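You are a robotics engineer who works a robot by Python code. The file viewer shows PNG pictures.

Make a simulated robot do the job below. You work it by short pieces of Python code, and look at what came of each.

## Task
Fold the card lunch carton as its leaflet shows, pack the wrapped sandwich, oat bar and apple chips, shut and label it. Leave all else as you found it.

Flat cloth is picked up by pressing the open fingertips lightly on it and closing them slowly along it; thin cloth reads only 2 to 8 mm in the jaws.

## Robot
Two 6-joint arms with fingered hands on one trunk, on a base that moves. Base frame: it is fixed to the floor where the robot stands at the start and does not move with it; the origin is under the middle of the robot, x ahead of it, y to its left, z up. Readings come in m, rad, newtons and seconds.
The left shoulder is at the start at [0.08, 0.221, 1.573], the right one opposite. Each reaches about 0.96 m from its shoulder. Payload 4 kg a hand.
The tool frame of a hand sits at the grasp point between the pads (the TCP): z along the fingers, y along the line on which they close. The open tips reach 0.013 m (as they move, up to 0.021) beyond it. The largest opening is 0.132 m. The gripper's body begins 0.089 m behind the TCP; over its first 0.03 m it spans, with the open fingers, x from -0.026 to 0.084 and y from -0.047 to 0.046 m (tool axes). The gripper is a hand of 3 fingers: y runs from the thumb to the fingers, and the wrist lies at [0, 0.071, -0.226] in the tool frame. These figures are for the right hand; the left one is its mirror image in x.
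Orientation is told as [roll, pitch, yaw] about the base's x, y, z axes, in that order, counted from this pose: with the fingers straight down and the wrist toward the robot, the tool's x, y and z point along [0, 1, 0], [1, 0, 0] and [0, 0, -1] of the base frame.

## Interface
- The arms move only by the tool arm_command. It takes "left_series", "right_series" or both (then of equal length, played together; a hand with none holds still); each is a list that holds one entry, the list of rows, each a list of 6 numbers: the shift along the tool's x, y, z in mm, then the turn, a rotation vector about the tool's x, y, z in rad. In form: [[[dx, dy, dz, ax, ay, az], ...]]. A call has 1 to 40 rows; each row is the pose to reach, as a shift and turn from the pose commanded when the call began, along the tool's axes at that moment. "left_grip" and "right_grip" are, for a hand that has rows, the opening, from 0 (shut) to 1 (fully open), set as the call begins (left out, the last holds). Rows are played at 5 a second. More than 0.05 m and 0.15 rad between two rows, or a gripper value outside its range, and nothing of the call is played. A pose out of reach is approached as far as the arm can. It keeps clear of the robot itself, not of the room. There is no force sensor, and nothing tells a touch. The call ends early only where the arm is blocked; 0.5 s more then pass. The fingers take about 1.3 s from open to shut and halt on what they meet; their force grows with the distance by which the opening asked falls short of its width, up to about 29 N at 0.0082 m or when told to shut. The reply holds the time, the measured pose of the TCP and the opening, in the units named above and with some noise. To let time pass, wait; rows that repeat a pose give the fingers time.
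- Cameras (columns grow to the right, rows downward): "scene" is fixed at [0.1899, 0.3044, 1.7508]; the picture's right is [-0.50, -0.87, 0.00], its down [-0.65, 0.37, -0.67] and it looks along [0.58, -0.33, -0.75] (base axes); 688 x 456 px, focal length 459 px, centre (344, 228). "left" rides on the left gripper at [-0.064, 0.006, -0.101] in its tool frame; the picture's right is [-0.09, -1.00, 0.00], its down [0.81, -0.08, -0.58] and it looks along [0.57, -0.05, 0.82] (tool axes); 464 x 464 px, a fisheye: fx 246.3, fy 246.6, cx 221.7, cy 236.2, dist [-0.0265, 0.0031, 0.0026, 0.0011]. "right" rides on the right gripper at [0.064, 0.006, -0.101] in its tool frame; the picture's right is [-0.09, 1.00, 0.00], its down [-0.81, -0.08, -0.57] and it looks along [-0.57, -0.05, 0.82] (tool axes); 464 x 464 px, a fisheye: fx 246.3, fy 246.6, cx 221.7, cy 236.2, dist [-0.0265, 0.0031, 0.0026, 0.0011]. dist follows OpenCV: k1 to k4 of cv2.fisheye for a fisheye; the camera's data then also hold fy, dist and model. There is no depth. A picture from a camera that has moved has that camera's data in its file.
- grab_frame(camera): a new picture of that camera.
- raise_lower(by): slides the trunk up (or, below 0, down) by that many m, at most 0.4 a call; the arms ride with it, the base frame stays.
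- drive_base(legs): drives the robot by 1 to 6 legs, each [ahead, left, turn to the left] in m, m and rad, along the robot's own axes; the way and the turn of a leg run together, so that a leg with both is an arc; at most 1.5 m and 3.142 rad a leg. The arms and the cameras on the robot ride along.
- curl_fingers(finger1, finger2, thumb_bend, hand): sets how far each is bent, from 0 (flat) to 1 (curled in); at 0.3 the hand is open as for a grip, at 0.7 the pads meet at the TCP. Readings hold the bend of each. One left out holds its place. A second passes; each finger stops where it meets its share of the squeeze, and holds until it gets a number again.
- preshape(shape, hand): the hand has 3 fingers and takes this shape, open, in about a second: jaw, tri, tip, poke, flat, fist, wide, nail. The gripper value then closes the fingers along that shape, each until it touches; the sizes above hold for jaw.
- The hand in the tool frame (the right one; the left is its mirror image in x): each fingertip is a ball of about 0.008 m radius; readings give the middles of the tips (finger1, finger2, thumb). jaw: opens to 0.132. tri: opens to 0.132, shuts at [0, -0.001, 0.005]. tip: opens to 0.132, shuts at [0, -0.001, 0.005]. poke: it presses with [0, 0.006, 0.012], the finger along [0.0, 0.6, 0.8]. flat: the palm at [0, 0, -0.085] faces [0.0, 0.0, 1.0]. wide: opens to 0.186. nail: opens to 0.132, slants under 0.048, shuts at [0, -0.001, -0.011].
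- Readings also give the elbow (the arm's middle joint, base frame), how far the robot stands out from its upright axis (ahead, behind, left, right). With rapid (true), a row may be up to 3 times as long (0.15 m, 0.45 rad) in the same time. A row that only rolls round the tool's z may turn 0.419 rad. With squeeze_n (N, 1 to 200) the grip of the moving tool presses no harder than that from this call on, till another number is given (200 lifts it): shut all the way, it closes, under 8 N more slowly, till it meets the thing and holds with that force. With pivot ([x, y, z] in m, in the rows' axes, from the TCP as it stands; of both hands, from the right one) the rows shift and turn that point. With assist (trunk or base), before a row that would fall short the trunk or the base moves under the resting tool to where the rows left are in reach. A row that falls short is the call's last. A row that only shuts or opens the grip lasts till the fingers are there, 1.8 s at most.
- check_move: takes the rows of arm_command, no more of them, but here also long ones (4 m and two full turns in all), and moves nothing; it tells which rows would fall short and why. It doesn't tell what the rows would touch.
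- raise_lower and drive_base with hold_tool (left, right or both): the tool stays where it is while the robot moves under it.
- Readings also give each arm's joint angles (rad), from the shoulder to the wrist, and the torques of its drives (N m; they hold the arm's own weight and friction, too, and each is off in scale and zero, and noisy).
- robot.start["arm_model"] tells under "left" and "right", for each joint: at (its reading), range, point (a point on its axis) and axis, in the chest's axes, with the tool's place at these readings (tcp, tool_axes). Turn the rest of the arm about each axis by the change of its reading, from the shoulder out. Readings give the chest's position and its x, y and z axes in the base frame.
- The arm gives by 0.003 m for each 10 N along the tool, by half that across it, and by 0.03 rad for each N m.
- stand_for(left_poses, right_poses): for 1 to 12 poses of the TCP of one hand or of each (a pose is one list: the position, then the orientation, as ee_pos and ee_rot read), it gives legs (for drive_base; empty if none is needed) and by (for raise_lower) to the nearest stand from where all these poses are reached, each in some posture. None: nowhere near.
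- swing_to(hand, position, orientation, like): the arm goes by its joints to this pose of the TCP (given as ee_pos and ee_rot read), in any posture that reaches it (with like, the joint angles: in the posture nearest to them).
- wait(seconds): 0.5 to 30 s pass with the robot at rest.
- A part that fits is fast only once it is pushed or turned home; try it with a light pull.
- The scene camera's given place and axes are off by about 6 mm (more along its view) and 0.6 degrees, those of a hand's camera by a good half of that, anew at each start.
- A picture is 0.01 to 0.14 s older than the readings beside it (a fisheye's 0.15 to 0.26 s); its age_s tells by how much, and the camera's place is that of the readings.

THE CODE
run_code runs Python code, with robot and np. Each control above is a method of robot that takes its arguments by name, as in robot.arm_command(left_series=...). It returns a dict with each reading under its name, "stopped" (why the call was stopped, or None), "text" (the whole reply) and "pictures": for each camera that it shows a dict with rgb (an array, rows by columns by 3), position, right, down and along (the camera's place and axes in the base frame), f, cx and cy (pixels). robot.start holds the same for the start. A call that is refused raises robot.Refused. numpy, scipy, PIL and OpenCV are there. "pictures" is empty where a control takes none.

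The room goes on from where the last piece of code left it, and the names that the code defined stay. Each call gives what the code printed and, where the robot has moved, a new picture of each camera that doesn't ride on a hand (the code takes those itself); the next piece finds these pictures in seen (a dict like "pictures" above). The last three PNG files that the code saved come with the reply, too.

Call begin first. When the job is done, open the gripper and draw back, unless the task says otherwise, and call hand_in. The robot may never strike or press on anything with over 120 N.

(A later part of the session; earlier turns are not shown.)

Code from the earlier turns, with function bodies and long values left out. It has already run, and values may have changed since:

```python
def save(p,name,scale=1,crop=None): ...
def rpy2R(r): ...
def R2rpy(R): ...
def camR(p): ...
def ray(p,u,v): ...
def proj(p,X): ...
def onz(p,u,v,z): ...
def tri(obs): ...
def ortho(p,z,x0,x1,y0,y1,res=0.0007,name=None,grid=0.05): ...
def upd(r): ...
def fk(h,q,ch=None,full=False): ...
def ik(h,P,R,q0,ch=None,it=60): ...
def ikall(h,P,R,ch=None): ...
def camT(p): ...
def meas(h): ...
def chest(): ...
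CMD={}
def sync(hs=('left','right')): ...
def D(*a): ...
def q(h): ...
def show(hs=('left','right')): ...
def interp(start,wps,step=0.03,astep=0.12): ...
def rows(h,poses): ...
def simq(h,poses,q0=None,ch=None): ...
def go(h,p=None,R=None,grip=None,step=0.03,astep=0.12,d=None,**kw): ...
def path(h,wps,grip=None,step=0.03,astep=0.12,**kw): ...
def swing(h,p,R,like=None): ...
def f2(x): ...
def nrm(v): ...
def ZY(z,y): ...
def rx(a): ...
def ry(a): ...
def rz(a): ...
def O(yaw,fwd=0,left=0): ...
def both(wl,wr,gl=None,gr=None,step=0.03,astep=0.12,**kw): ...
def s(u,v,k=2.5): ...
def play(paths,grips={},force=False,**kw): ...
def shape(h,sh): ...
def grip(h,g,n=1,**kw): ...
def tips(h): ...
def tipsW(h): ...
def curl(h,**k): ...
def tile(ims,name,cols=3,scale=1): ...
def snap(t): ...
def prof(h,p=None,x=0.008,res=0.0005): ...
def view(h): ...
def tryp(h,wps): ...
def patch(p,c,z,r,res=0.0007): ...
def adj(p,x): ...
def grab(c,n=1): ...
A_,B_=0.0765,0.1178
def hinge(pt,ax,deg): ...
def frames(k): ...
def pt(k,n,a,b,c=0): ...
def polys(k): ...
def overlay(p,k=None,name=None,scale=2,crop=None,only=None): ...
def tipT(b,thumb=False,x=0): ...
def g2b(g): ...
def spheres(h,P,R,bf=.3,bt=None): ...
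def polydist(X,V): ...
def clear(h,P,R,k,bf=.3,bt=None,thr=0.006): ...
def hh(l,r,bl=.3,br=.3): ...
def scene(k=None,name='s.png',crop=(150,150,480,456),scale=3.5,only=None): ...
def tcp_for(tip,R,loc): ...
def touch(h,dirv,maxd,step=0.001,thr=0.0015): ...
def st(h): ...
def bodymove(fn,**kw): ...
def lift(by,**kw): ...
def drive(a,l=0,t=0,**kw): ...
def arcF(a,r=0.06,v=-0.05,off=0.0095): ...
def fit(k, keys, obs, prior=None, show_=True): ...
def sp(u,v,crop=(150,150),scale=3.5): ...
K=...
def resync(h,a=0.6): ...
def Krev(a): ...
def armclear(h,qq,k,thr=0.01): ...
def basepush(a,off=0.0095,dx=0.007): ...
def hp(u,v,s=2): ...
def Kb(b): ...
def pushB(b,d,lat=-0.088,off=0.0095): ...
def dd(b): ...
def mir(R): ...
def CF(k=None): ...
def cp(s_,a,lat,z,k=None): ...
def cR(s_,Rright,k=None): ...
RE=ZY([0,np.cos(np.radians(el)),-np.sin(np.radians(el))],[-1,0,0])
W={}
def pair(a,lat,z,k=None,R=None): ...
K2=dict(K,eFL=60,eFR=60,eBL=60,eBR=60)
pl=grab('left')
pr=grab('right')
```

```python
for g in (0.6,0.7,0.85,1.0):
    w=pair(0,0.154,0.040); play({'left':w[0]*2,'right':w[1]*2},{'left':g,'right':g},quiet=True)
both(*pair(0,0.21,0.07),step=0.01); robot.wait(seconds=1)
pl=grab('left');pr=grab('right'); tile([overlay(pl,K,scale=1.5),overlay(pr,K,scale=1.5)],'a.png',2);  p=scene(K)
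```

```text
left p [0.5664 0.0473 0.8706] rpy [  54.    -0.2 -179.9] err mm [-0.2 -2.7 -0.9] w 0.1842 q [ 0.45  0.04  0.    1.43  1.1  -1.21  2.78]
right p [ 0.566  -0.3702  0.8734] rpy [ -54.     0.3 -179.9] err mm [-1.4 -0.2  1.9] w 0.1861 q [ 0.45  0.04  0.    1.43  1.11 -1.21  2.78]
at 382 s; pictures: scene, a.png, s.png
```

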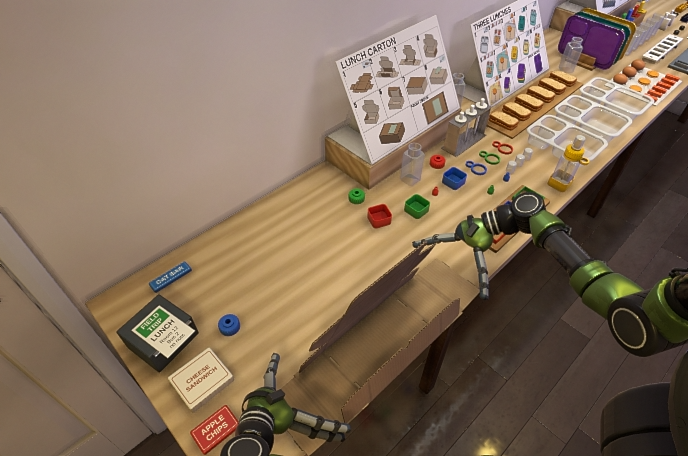

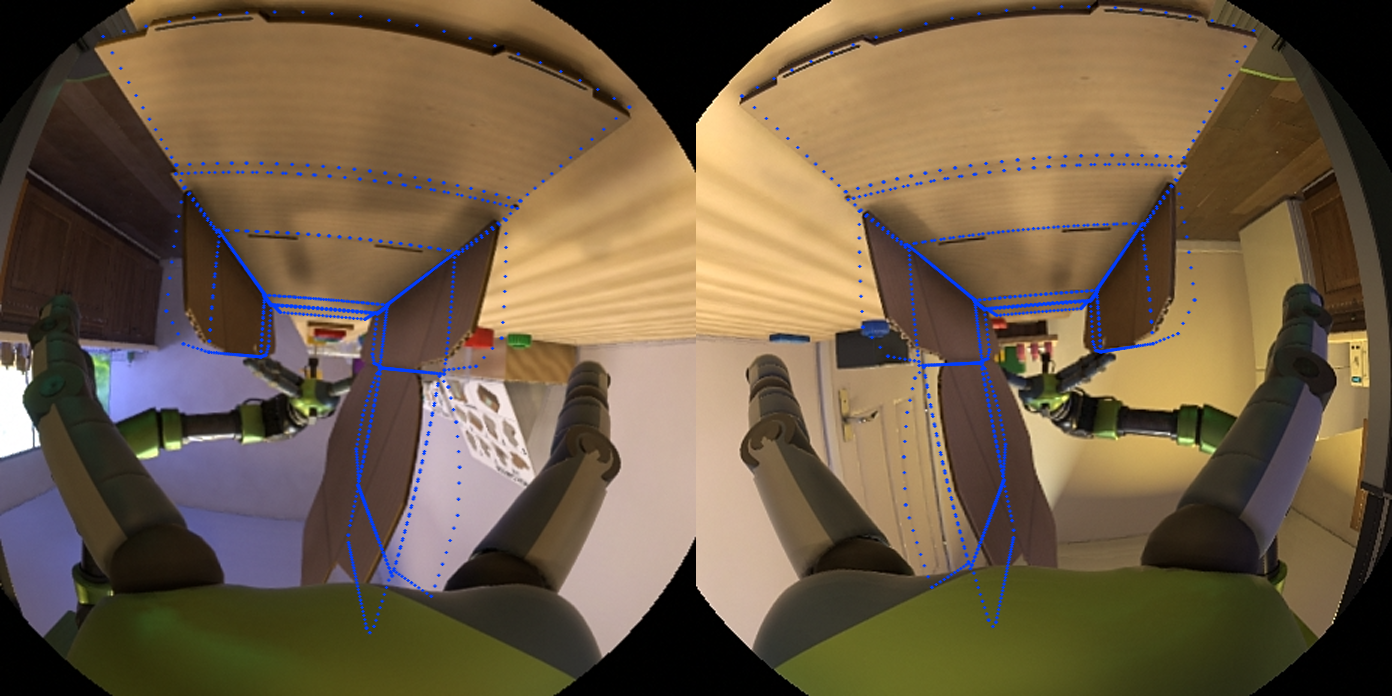

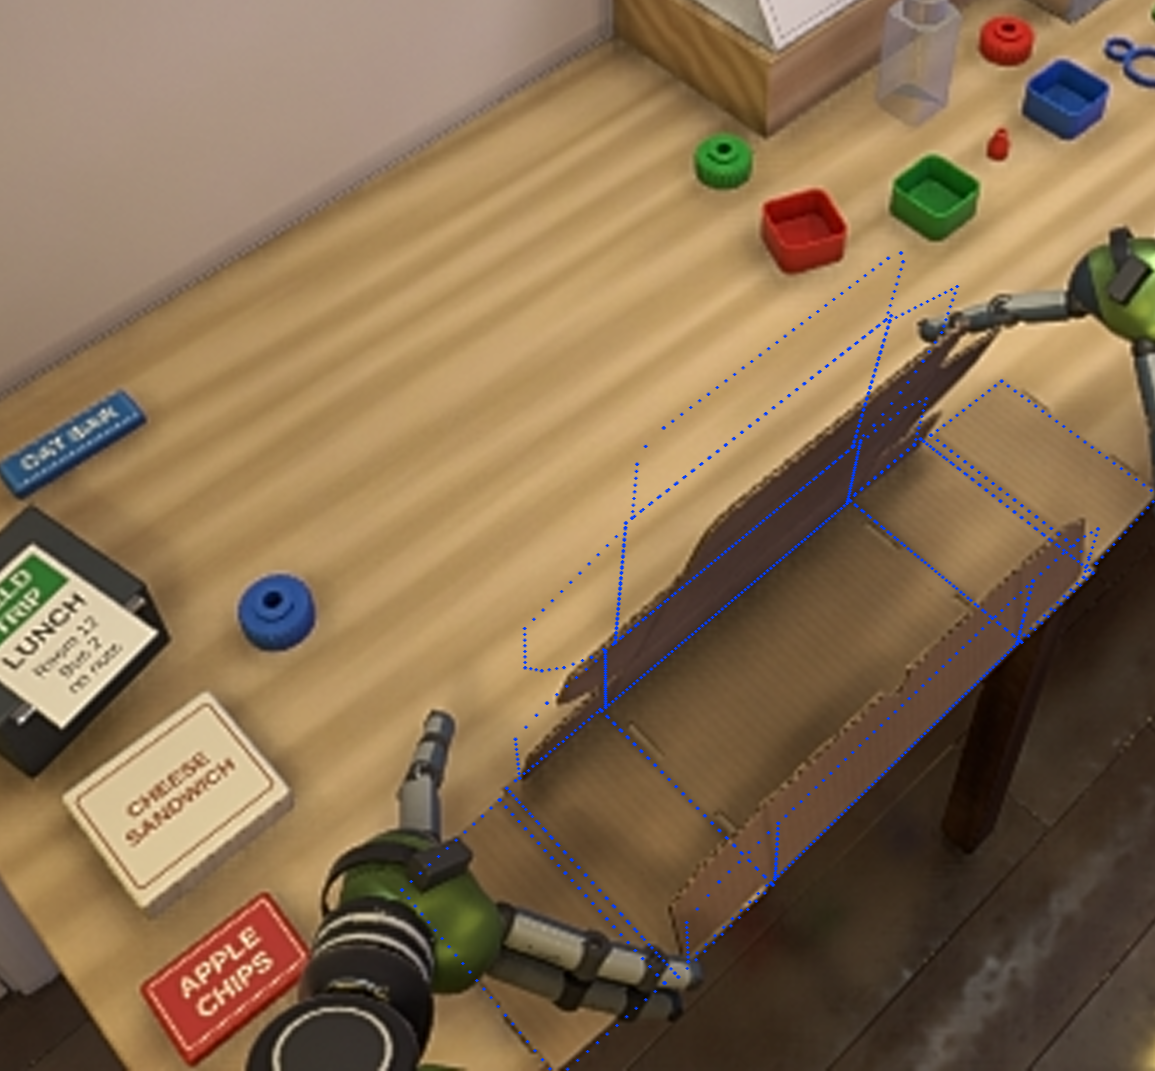

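```python
K.update(F=101,B=103,L=5)
resync('left');resync('right')
def one(s_,a,lat,z,R=None,k=None): return cp(s_,a,lat,z,k),cR(s_,RE if R is None else R,k)
go('right',*one(-1,0,0.215,0.065),grip=0.12); grip('right',0.12,3)
go('right',*one(-1,0.003,0.095,0.046),step=0.012)
for g in (0.4,0.6,0.75,0.88): grip('right',g,2)
print(tipsW('right')); pl=grab('left'); a=overlay(pl,dict(K,F=60,B=62,L=-3),scale=1.5)
for g in (0.75,0.6,0.4,0.12): grip('right',g,2)
robot.wait(seconds=1); pl=grab('left')
tile([a,overlay(pl,dict(K,F=90,B=90,L=0),scale=1.5)],'a.png',2);  p=scene(dict(K,F=90,B=90,L=0))
```

```text
right p [ 0.5678 -0.3756  0.8666] rpy [ -54.     0.2 -179.9] err mm [ 0.4 -0.6  0.1] w 0.148 q [ 0.46  0.06  0.    1.4   1.12 -1.22  2.75]
right p [ 0.5696 -0.2547  0.8477] rpy [ -54.     0.2 -179.9] err mm [-0.6  0.3  0.2] w 0.0223 q [ 0.16 -0.02  0.    1.44  1.11 -0.92  2.86]
[[ 0.4869 -0.2632  0.8377]
 [ 0.4873 -0.2491  0.8572]
 [ 0.6517 -0.2556  0.8494]]
at 400 s; pictures: scene, a.png, s.png
```

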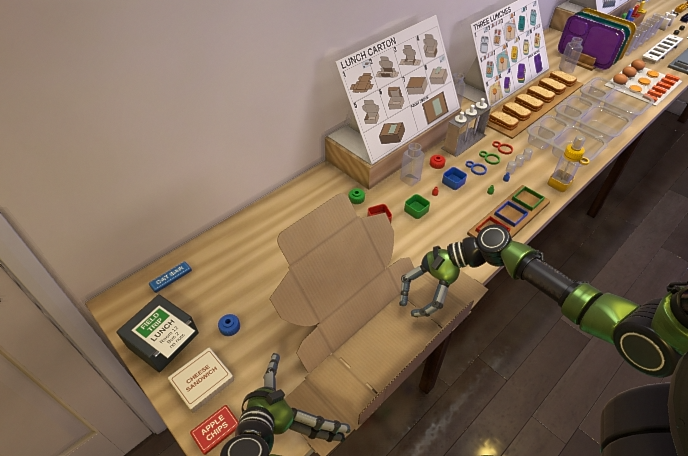

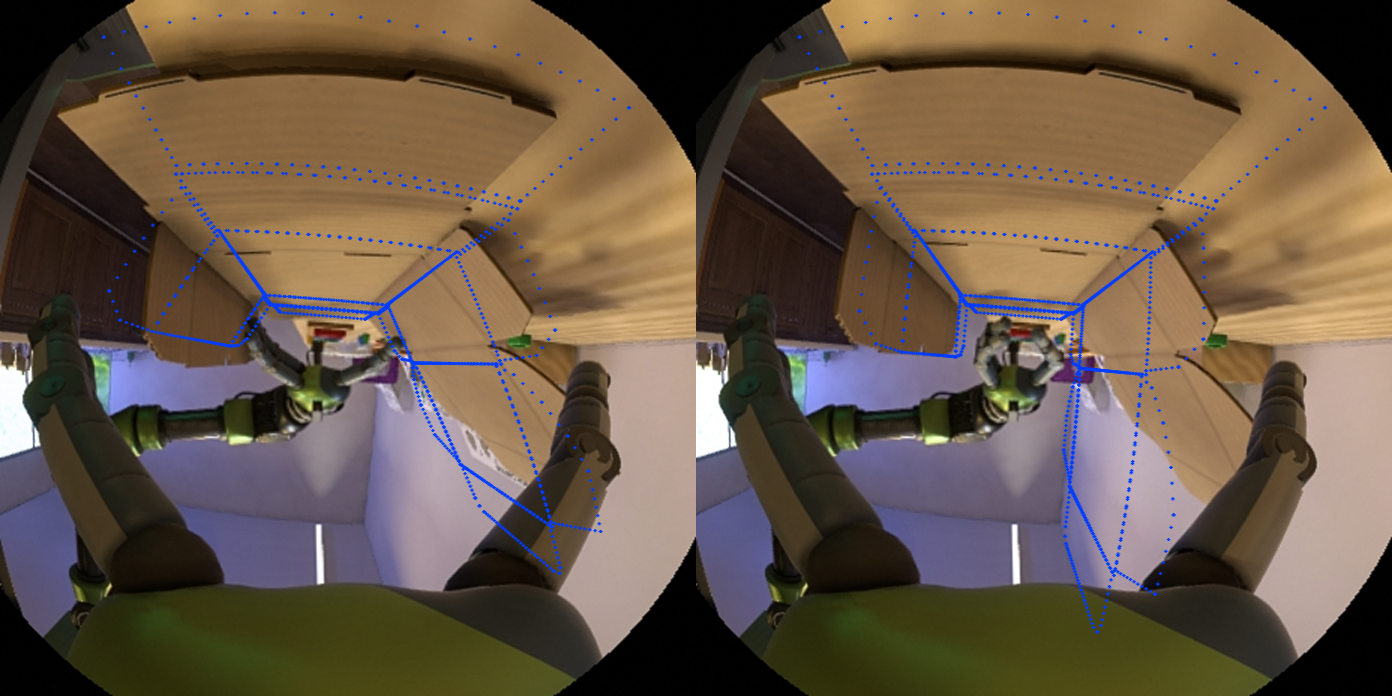

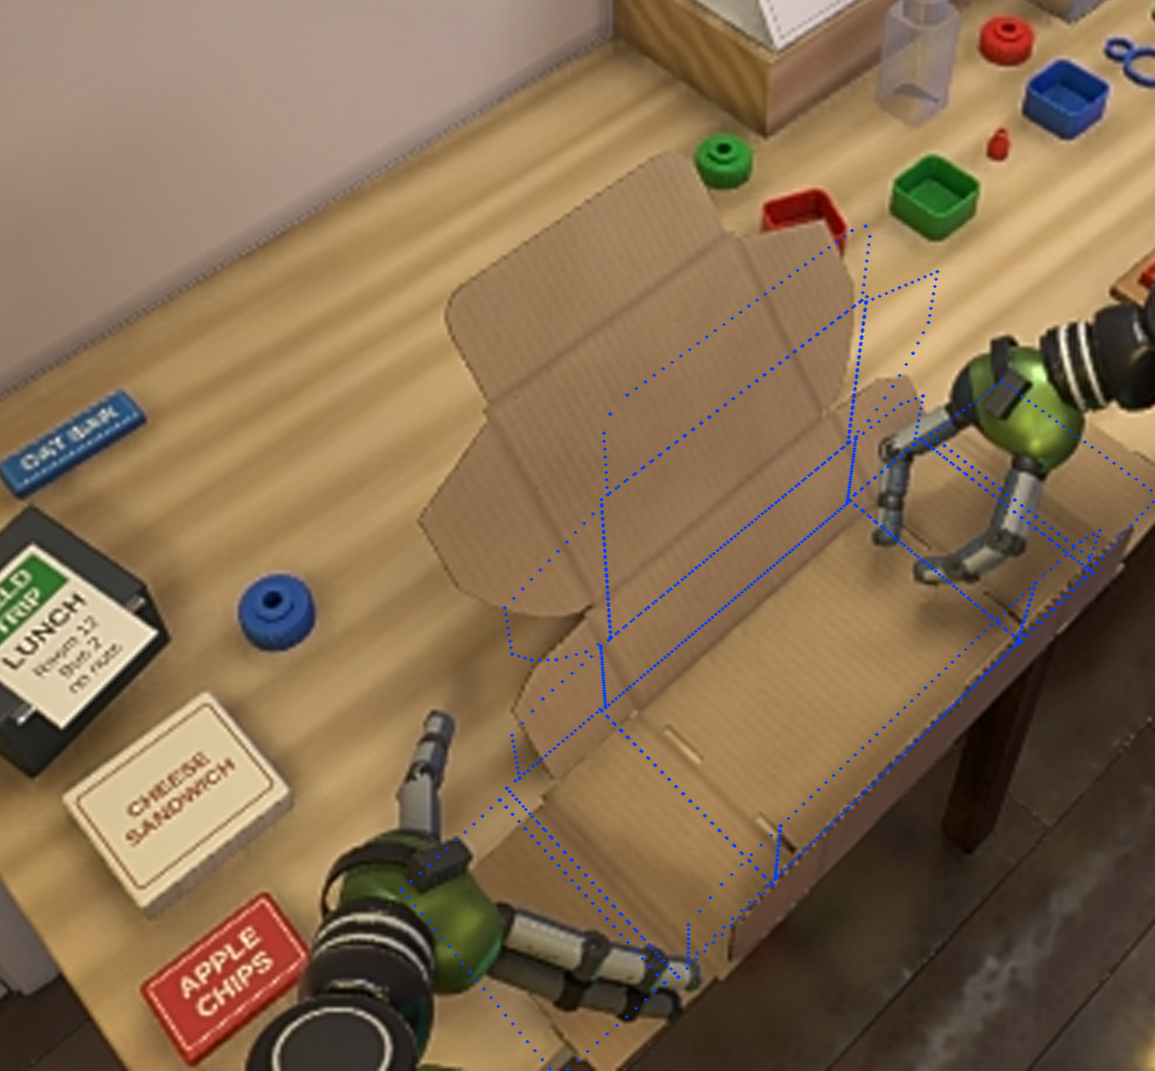

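```python
obs=[(p,'base',(A_,.1145),sp(637,714)),(p,'base',(.0415,.1113),sp(683,745)),(p,'L',(A_+.229,.1065),sp(487,410)),(p,'L',(A_+.229,-.1065),sp(740,240)),(p,'L',(A_+.0795,.1065),sp(591,606)),(p,'L',(A_+.0795,-.1065),sp(826,415)),
(pl,'bL',(.0715,B_+.163),hp(1240-696,112,1.5)),(pl,'bL',(-.0715,B_+.163),hp(762-696,97,1.5)),(pl,'eFL',(-A_-.061,.186),hp(836-696,318,1.5)),(pl,'eBL',(A_+.061,.186),hp(1217-696,322,1.5))]
K=fit(dict(K,B=58,L=0,F=88),['x','y','yaw','B','L','F'],obs)
go('right',*one(-1,0.0,0.22,0.075),step=0.015); resync('right')
ch=chest(); ch2=(ch[0]+[0.03,0,0.08],ch[1])
def RLz(el,roll=0): 
    R=ZY([0,np.cos(np.radians(el)),-np.sin(np.radians(el))],[-1,0,0]); return R@rz(roll)
print('holder',[f2(x) for x in ikall('left',cp(1,0.02,0.225,0.015),cR(1,RLz(60)),ch2)])
def Kb(b):
    m=np.clip((b-58)/37,0,1); return dict(K,B=b,L=0+9*m)
th=tipT(0.55,True)
def pushB(b,d,lat=-0.088,off=0.0095):
    k=Kb(b); R=cR(-1,ZY([0,0.87,-0.5],[-0.95,0,-0.3]))
    return tcp_for(pt(k,'L',A_+.0795+d,lat,-off),R,th),R
def dd(b): return 0.135-0.04*np.clip((b-55)/70,0,1)
qq=q('right')
for b in range(50,135,12):
    P_,R_=pushB(b,dd(b)); qq,e=ik('right',P_,R_,qq,ch2); k=Kb(b)
    print(b,P_.round(3),round(e,4),qq.round(2),clear('right',P_,R_,k,0.0,.55,0.01))
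```

```text
{'x': 0.5512, 'y': -0.1778, 'yaw': 1.5208, 'B': 53.0307, 'L': 1.0916, 'F': 88.8854} res [ 1.7 -0.8  0.5 -0.3  1.1  0.2 -0.9 -2.9  1.9  0.  -0.7  0.2 -1.6 -3.7  3.7 -2.8  0.2 -2.8 -0.9 -1.7]
right p [ 0.5577 -0.3977  0.8769] rpy [ -54.3    0.2 -178.5] err mm [0.7 0.1 0.4] w 0.0222 q [ 0.52  0.07  0.    1.42  1.12 -1.3   2.74]
holder [[0.3, -0.04, 0.0, 1.29, -2.29, 0.8, -0.55], [0.3, -0.04, 0.0, 1.29, 0.85, -0.8, 2.59]]
50 [ 0.743 -0.269  0.954] 0.0001 [ 0.18  0.53  0.    0.61  1.54 -1.04  2.25] {'L': ('thd', -1), 'T': ('thd', 0), 'dR': ('thd', 1)}
62 [ 0.703 -0.27   0.979] 0.0 [ 0.2   0.32  0.    1.03  1.42 -1.07  2.48] {'L': ('thd', 1), 'T': ('thd', 4), 'dR': ('thd', 3)}
74 [ 0.655 -0.272  0.992] 0.0001 [ 0.22  0.16  0.    1.29  1.36 -1.11  2.59] {'L': ('thtip', 1), 'dR': ('thd', 6)}
86 [ 0.607 -0.273  0.993] 0.0 [ 0.25  0.03  0.    1.45  1.35 -1.15  2.62] {'L': ('thtip', 2), 'dR': ('thd', 8)}
98 [ 0.563 -0.274  0.983] 0.0 [ 0.29 -0.08  0.    1.54  1.36 -1.18  2.59] {'L': ('thtip', 1), 'dR': ('thd', 10)}
110 [ 0.529 -0.275  0.966] 0.0 [ 0.32 -0.15  0.    1.56  1.38 -1.2   2.53] {'L': ('thtip', 2)}
122 [ 0.499 -0.276  0.943] 0.0 [ 0.36 -0.2   0.    1.54  1.4  -1.22  2.44] {'L': ('thtip', 1)}
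134 [ 0.472 -0.277  0.918] 0.0 [ 0.4  -0.24  0.    1.5   1.42 -1.25  2.35] {'L': ('thtip', 2)}
at 403 s; pictures: scene
```

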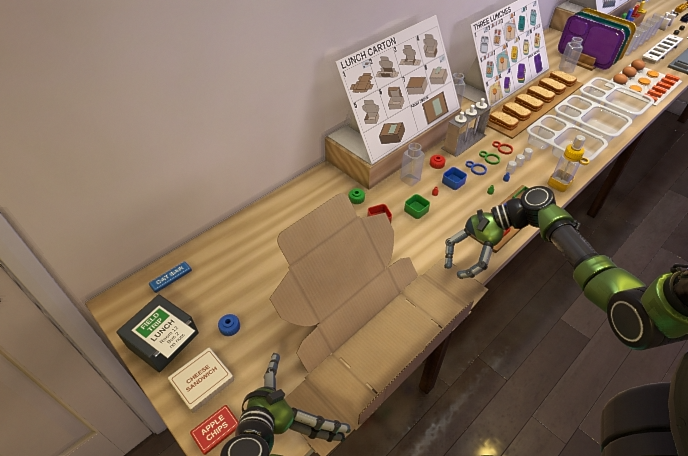

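```python
lift(0.08); drive(0.03)
shape('left','jaw')
RHz=ZY([0.063*0.88,np.cos(np.radians(62)),-np.sin(np.radians(62))],[-1,0,0.063])
RHz=ry(3.6)@RLz(62); print(RHz)
go('left',*one(1,0.022,0.215,0.05,RHz),grip=0.55); resync('left')
go('left',*one(1,0.022,0.215,0.02,RHz),step=0.008); print(tipsW('left'))
touch('left',[0,0,-1],0.02,step=0.002,thr=0.006)
shape('right','jaw'); curl('right',finger1=0.02,finger2=0.02,thumb_bend=0.55)
P0,R0_=pushB(44,0.135)
path('right',[(P0+[-0.06,-0.14,0.03],R0_),(P0+[0,-0.10,0.0],R0_)]); resync('right')
go('right',P0,R0_,step=0.015)
scene(K);
```

```text
chest [ 0.064  -0.1611  1.5289] heading [0.0959, -0.1452, 0.232]
chest [ 0.0911 -0.1605  1.5274] heading [0.1226, -0.1342, 0.233]
[[-0.0295 -0.998  -0.0554]
 [-0.8829  0.      0.4695]
 [-0.4685  0.0628 -0.8812]]
left p [0.5708 0.0374 0.8514] rpy [  28.1   -4.  -178.8] err mm [ 3.3 -0.3 -0.1] w 0.0582 q [ 0.24 -0.05  0.    1.45  0.66 -0.9   2.84]
left p [0.568  0.0371 0.822 ] rpy [  28.1   -4.  -178.8] err mm [ 0.5 -0.6  0.5] w 0.0724 q [ 0.24 -0.04  0.    1.34  0.71 -0.83  2.76]
[[0.5236 0.0442 0.8153]
 [0.5255 0.0225 0.8264]
 [0.6123 0.036  0.8149]]
touch left after 0.01 lag 0.0073 tcp [0.5682 0.0357 0.8193] tips [[0.5226, 0.0426, 0.812], [0.5257, 0.0209, 0.8232], [0.6119, 0.0347, 0.8131]] dtau [ 0.5 -5.3  0.1 -5.4 -2.3  0.5 -0.8]
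IK fail right 0.0261 [ 0.35  0.6   0.    0.52  1.48 -1.15  2.21]
Traceback (most recent call last):
  File "code62", line 11, in <module>
    path('right',[(P0+[-0.06,-0.14,0.03],R0_),(P0+[0,-0.10,0.0],R0_)]); resync('right')
    ~~~~^^^^^^^^^^^^^^^^^^^^^^^^^^^^^^^^^^^^^^^^^^^^^^^^^^^^^^^^^^^^^^
  File "code7", line 59, in path
    return play({h:interp(CMD[h],wps,step,astep)},{h:grip},**kw)
  File "code15", line 6, in play
    print('IK fail',h,round(e,4),Q[-1].round(2)); raise RuntimeError('ik')
                                                  ^^^^^^^^^^^^^^^^^^^^^^^^
RuntimeError: ik
at 416 s; pictures: scene
```

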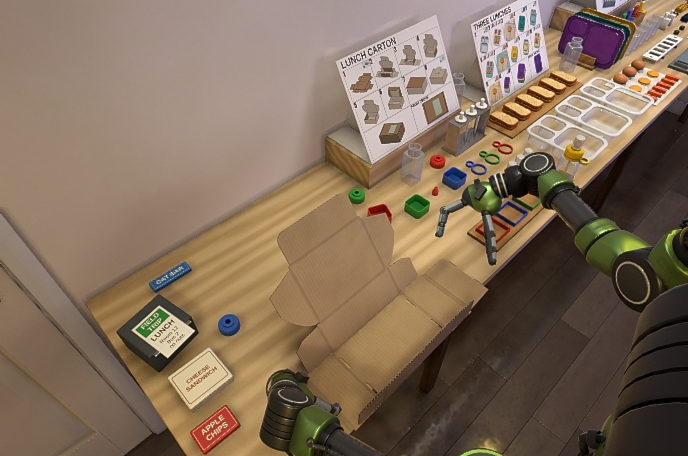

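```python
lift(-0.045,hold_tool='both'); st('left')
P0,R0_=pushB(46,0.135)
wps=[(P0+[-0.06,-0.13,0.03],R0_),(P0+[0,-0.06,0.0],R0_)]
print(tryp('right',wps),[clear('right',*x,K,0,.55) for x in interp(CMD['right'],wps) if clear('right',*x,K,0,.55)])
print(simq('right',[pushB(b,dd(b)) for b in range(46,132,4)])[0][:,6].max())
path('right',wps); resync('right')
go('right',P0,R0_,step=0.015)
scene(K);
```

```text
chest [ 0.0918 -0.1631  1.4835] heading [0.1226, -0.1342, 0.233]
left lag [-0.2  1.9 -7.9] tips [[0.5229, 0.0429, 0.8118], [0.531, 0.0229, 0.8222], [0.6143, 0.0367, 0.812]] tau [ 1.18  0.13 -0.11 -0.9  -1.8   0.1  -0.75]
(np.float64(0.0001), array([ 0.28,  0.57,  0.  ,  0.66,  1.46, -1.14,  2.34])) [{'dR': ('thtip', 1)}]
2.7635402342859012
right p [ 0.7538 -0.3307  0.9391] rpy [ -59.2   13.1 -170.9] err mm [ 0.3 -1.6 -4.8] w 0.119 q [ 0.29  0.56  0.    0.66  1.46 -1.14  2.34]
right p [ 0.7542 -0.2698  0.9441] rpy [ -59.2   13.1 -170.8] err mm [ 0.7 -0.8  0.2] w 0.119 q [ 0.18  0.49  0.    0.8   1.45 -1.04  2.42]
at 422 s; pictures: scene, s.png
```

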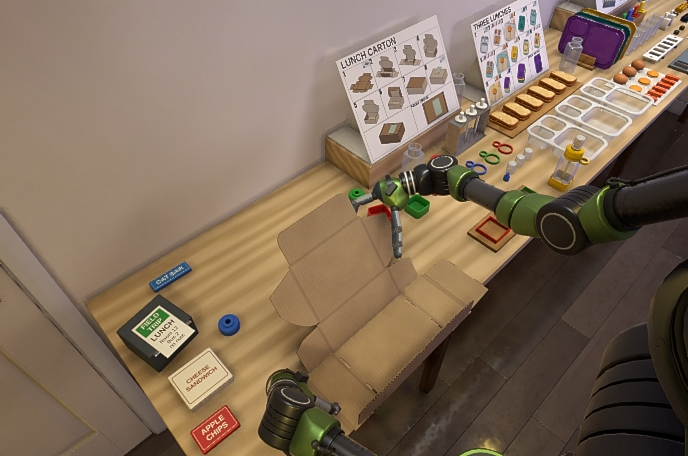

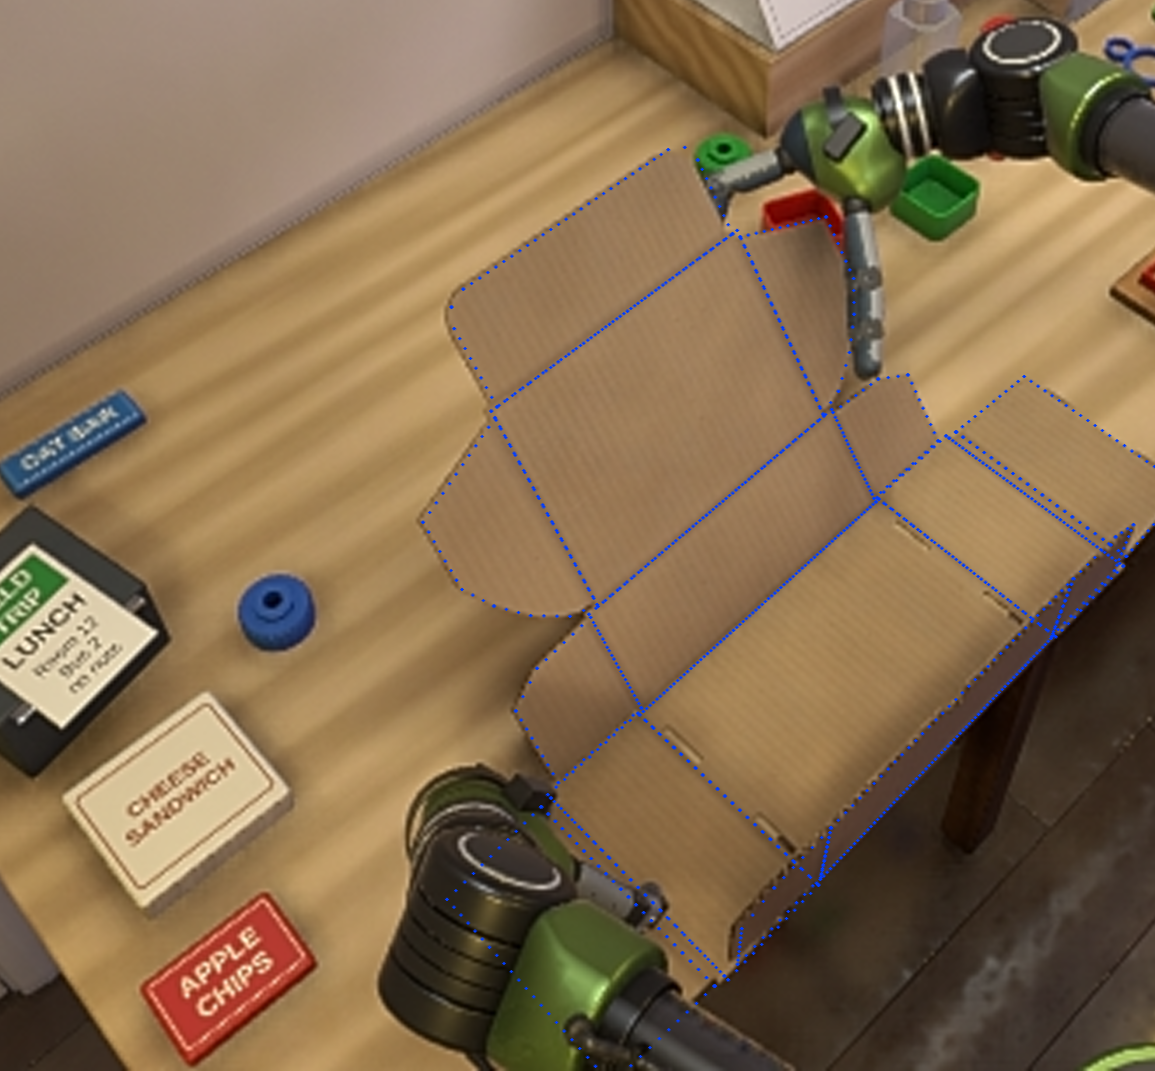

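```python
path('right',[pushB(b,dd(b)) for b in range(48,127,3)],step=0.015); robot.wait(seconds=1)
a=overlay(grab('right'),Kb(126),scale=1.5)
path('right',[pushB(b,dd(b)) for b in range(122,68,-4)],step=0.015); robot.wait(seconds=1)
K2=dict(K,B=88,L=2); p=scene(K2); pr=grab('right')
tile([a,overlay(pr,K2,scale=1.5)],'b.png',2)
```

```text
right p [ 0.4906 -0.2768  0.9352] rpy [ -59.3   13.2 -170.9] err mm [ 0.  -0.7  0.8] w 0.1253 q [ 0.38 -0.26  0.    1.7   1.36 -1.26  2.55]
right p [ 0.6715 -0.2728  0.9885] rpy [ -59.3   13.1 -170.8] err mm [ 0.5 -1.6 -0.4] w 0.1306 q [ 0.22  0.18  0.    1.39  1.31 -1.14  2.72]
at 435 s; pictures: scene, s.png, b.png
```

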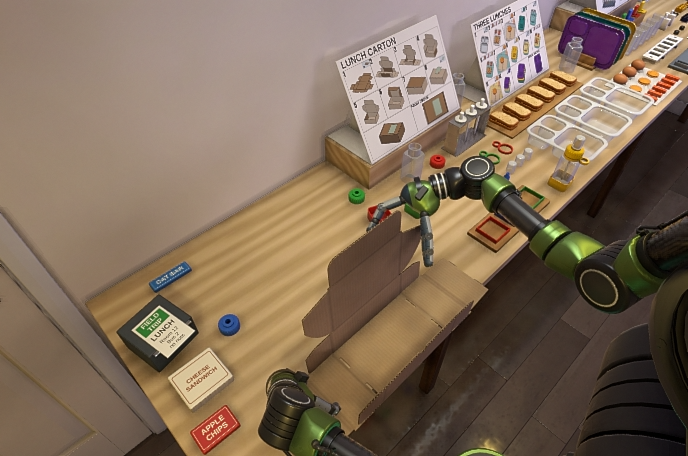

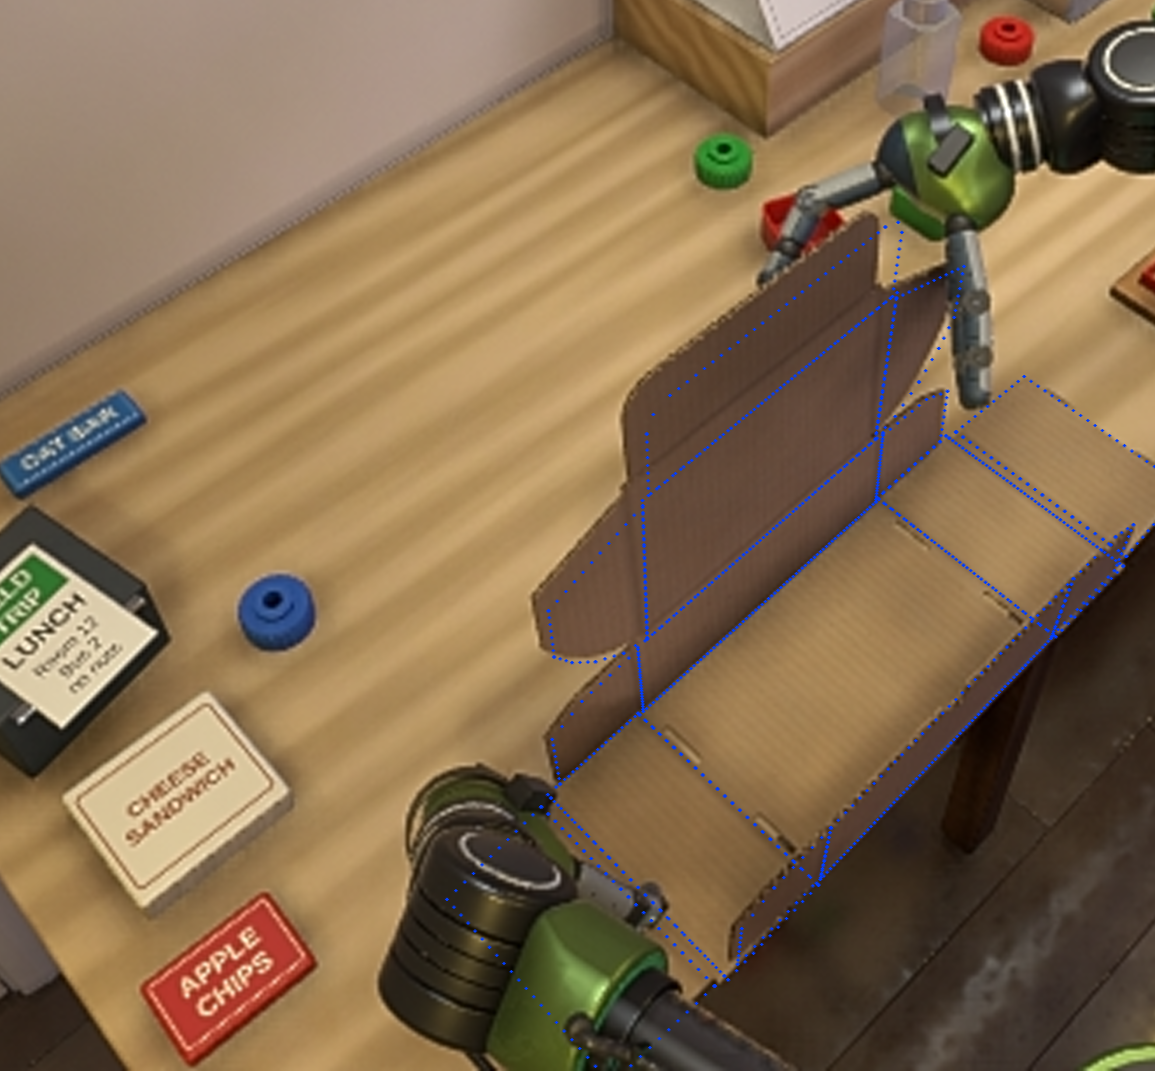

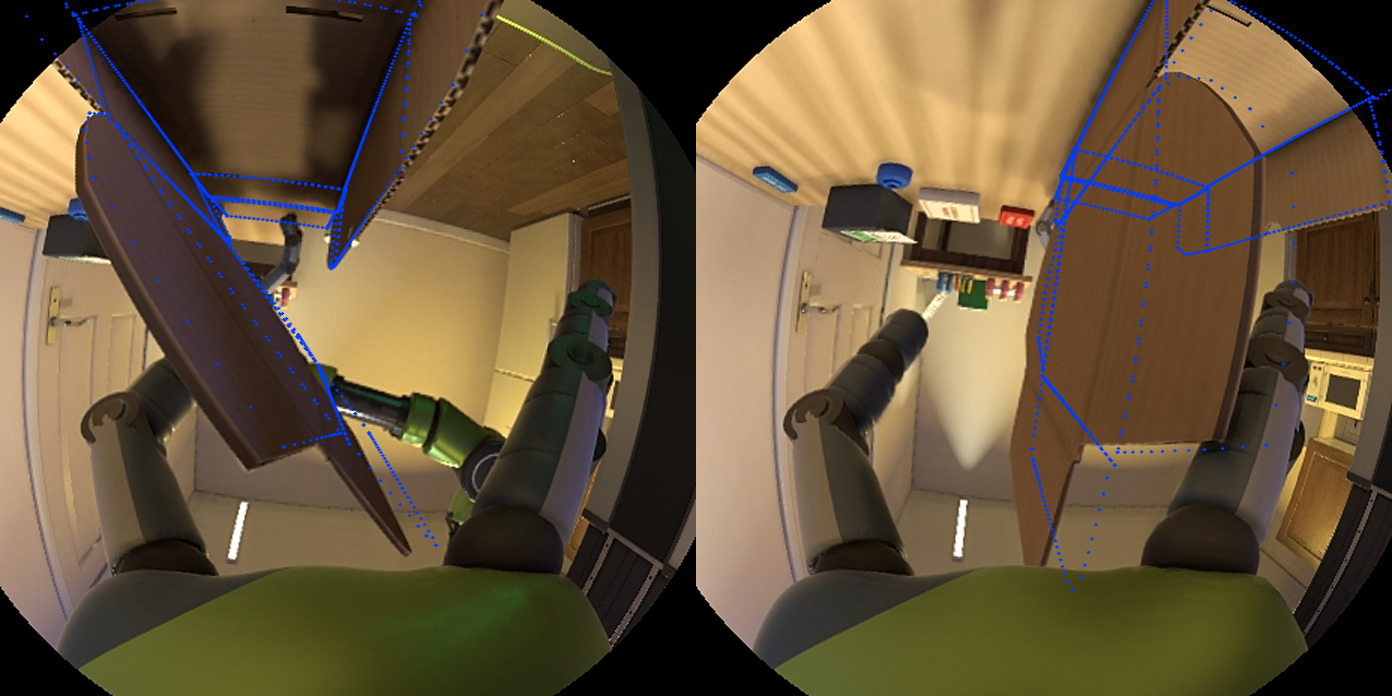

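```python
K.update(B=85.5,L=1.5)
go('right',d=[0,-0.13,0],step=0.02); resync('right')
shape('right','wide')
RE2=RLz(46)
path('right',[one(-1,0,0.27,0.12,RE2),one(-1,0,0.215,0.05,RE2)]); resync('right')
def earstep(h,e,r=0.055,z=0.019,da=0,R=RE2,n=2):
    s_=1 if h=='left' else -1; er=np.radians(e)
    lat=0.1145+r*np.cos(er)+0.0095*np.sin(er); uh=0.0765-r*np.sin(er)+0.0095*np.cos(er)
    g=np.clip(2*(uh-0.008)/0.186,0.05,1); zt=np.interp(uh,[0.07,0.1],[0.005,-0.007])
    P_,R_=one(s_,da,lat,z,R); P_=P_-R_[:,2]*zt
    pth=interp(CMD[h],[(P_,R_)],0.008); pth+=[pth[-1]]*max(0,n-len(pth))
    play({h:pth},{h:g},quiet=True)
def tipsC(h,k=None):
    o,R=CF(k); return ((tipsW(h)-o)@R).round(4).tolist()
go('right',*one(-1,0,0.168,0.016,RE2),step=0.008)
for e in (0,10,20,30,40): earstep('right',e)
print(tipsC('right')); K2=dict(K,eFR=40,eBR=40)
overlay(grab('right'),K2,'a.png',2); scene(K2);
```

```text
right p [ 0.6722 -0.4029  0.9874] rpy [ -59.3   13.2 -170.9] err mm [ 1.1 -1.7 -1.5] w 0.131 q [ 0.48  0.32  0.    1.2   1.34 -1.37  2.6 ]
right p [ 0.5554 -0.3936  0.8513] rpy [ -44.1    0.2 -178.3] err mm [-1.5 -0.9 -0.2] w 0.1839 q [ 0.49 -0.02  0.    1.42  1.01 -1.18  2.61]
right p [ 0.5563 -0.3462  0.8183] rpy [ -44.1    0.3 -178.3] err mm [ 0.6 -0.5  0.8] w 0.1853 q [ 0.37 -0.04  0.    1.34  1.05 -1.02  2.58]
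[[-0.0486, -0.1729, 0.0102], [-0.0463, -0.1555, 0.0268], [0.0485, -0.1637, 0.0193]]
at 448 s; pictures: scene, a.png, s.png
```

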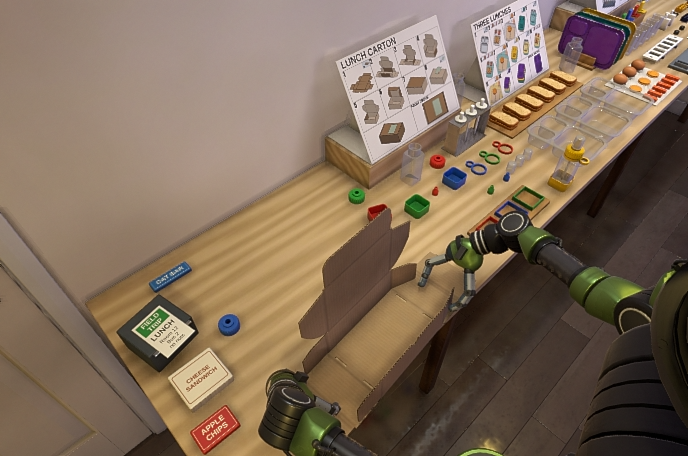

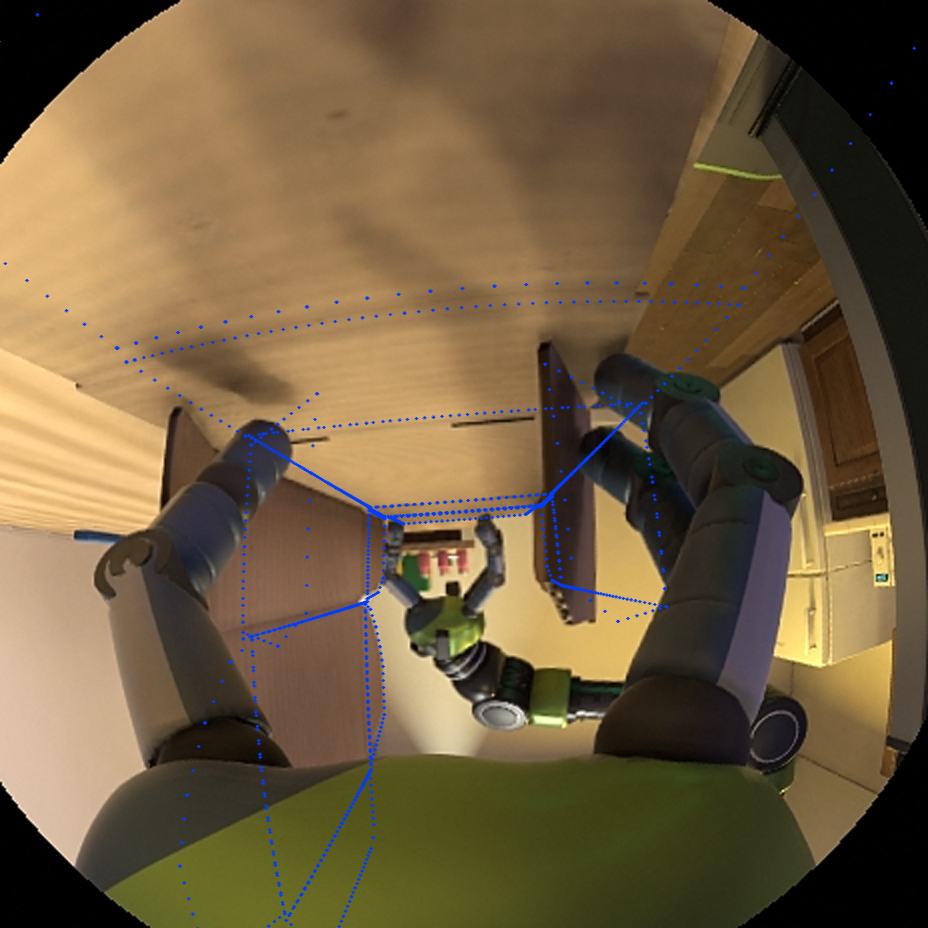

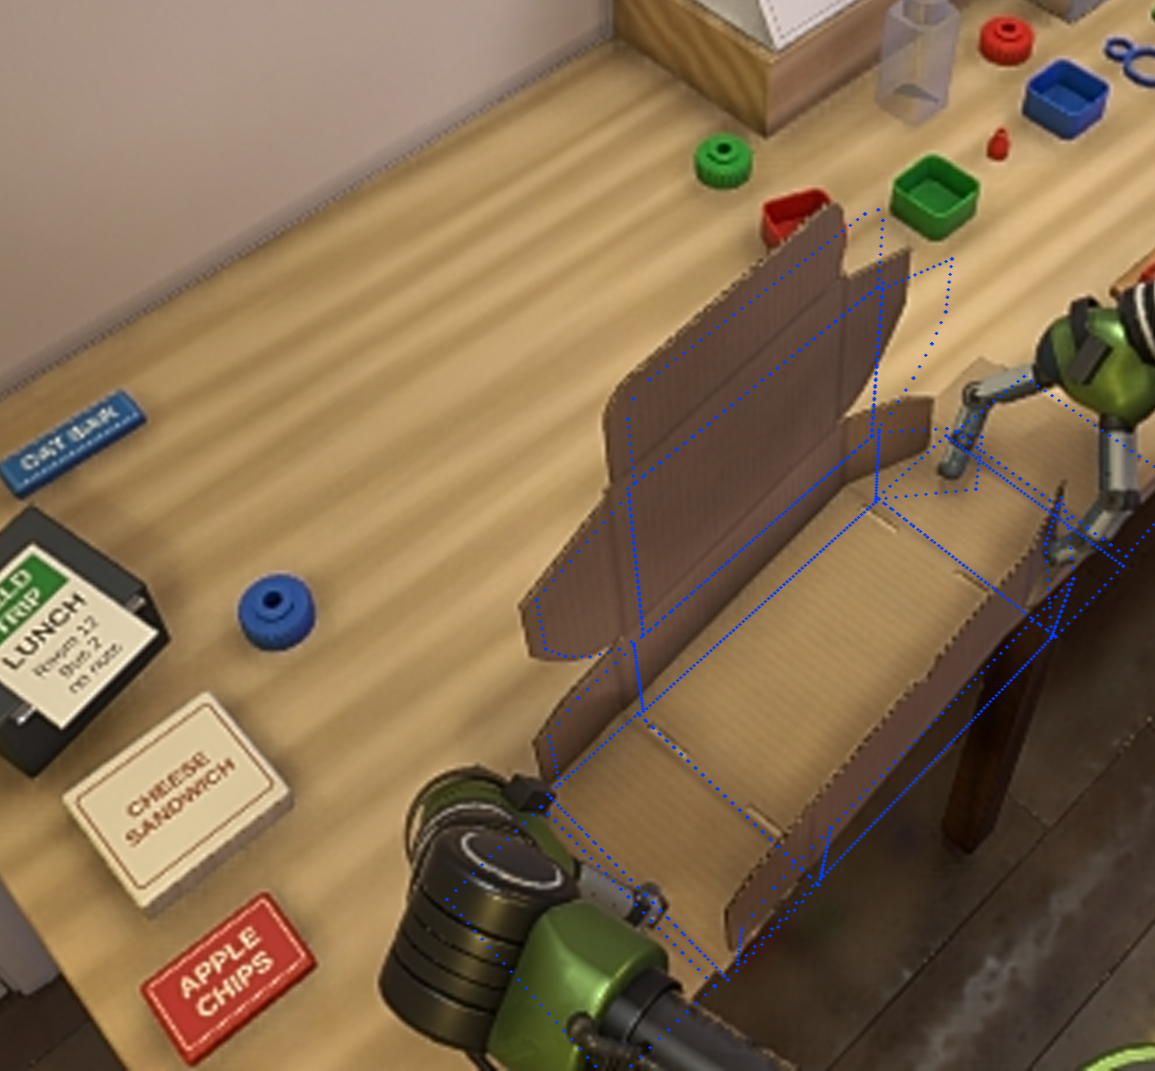

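```python
go('right',d=[-0.012,0,0.0],quiet=True,step=0.005)
go('right',d=[0.0,-0.07,0.05],step=0.012); resync('right')
go('left',d=[0,0,0.05],step=0.008); resync('left')
robot.wait(seconds=0.5); p=scene(None); pl=grab('left'); pr=grab('right'); tile([overlay(pl,None,scale=1.5),overlay(pr,None,scale=1.5)],'a.png',2)
```

```text
right p [ 0.5445 -0.4145  0.8752] rpy [ -44.     0.3 -178.4] err mm [ 0.9 -0.5  1.1] w 0.0794 q [ 0.56 -0.04  0.    1.51  0.99 -1.27  2.63]
left p [0.5673 0.0346 0.8618] rpy [  27.8   -3.6 -178.3] err mm [-2.3 -3.8  0.8] w 0.0725 q [ 0.23 -0.1   0.    1.66  0.58 -1.02  2.96]
at 453 s; pictures: scene, s.png, a.png
```

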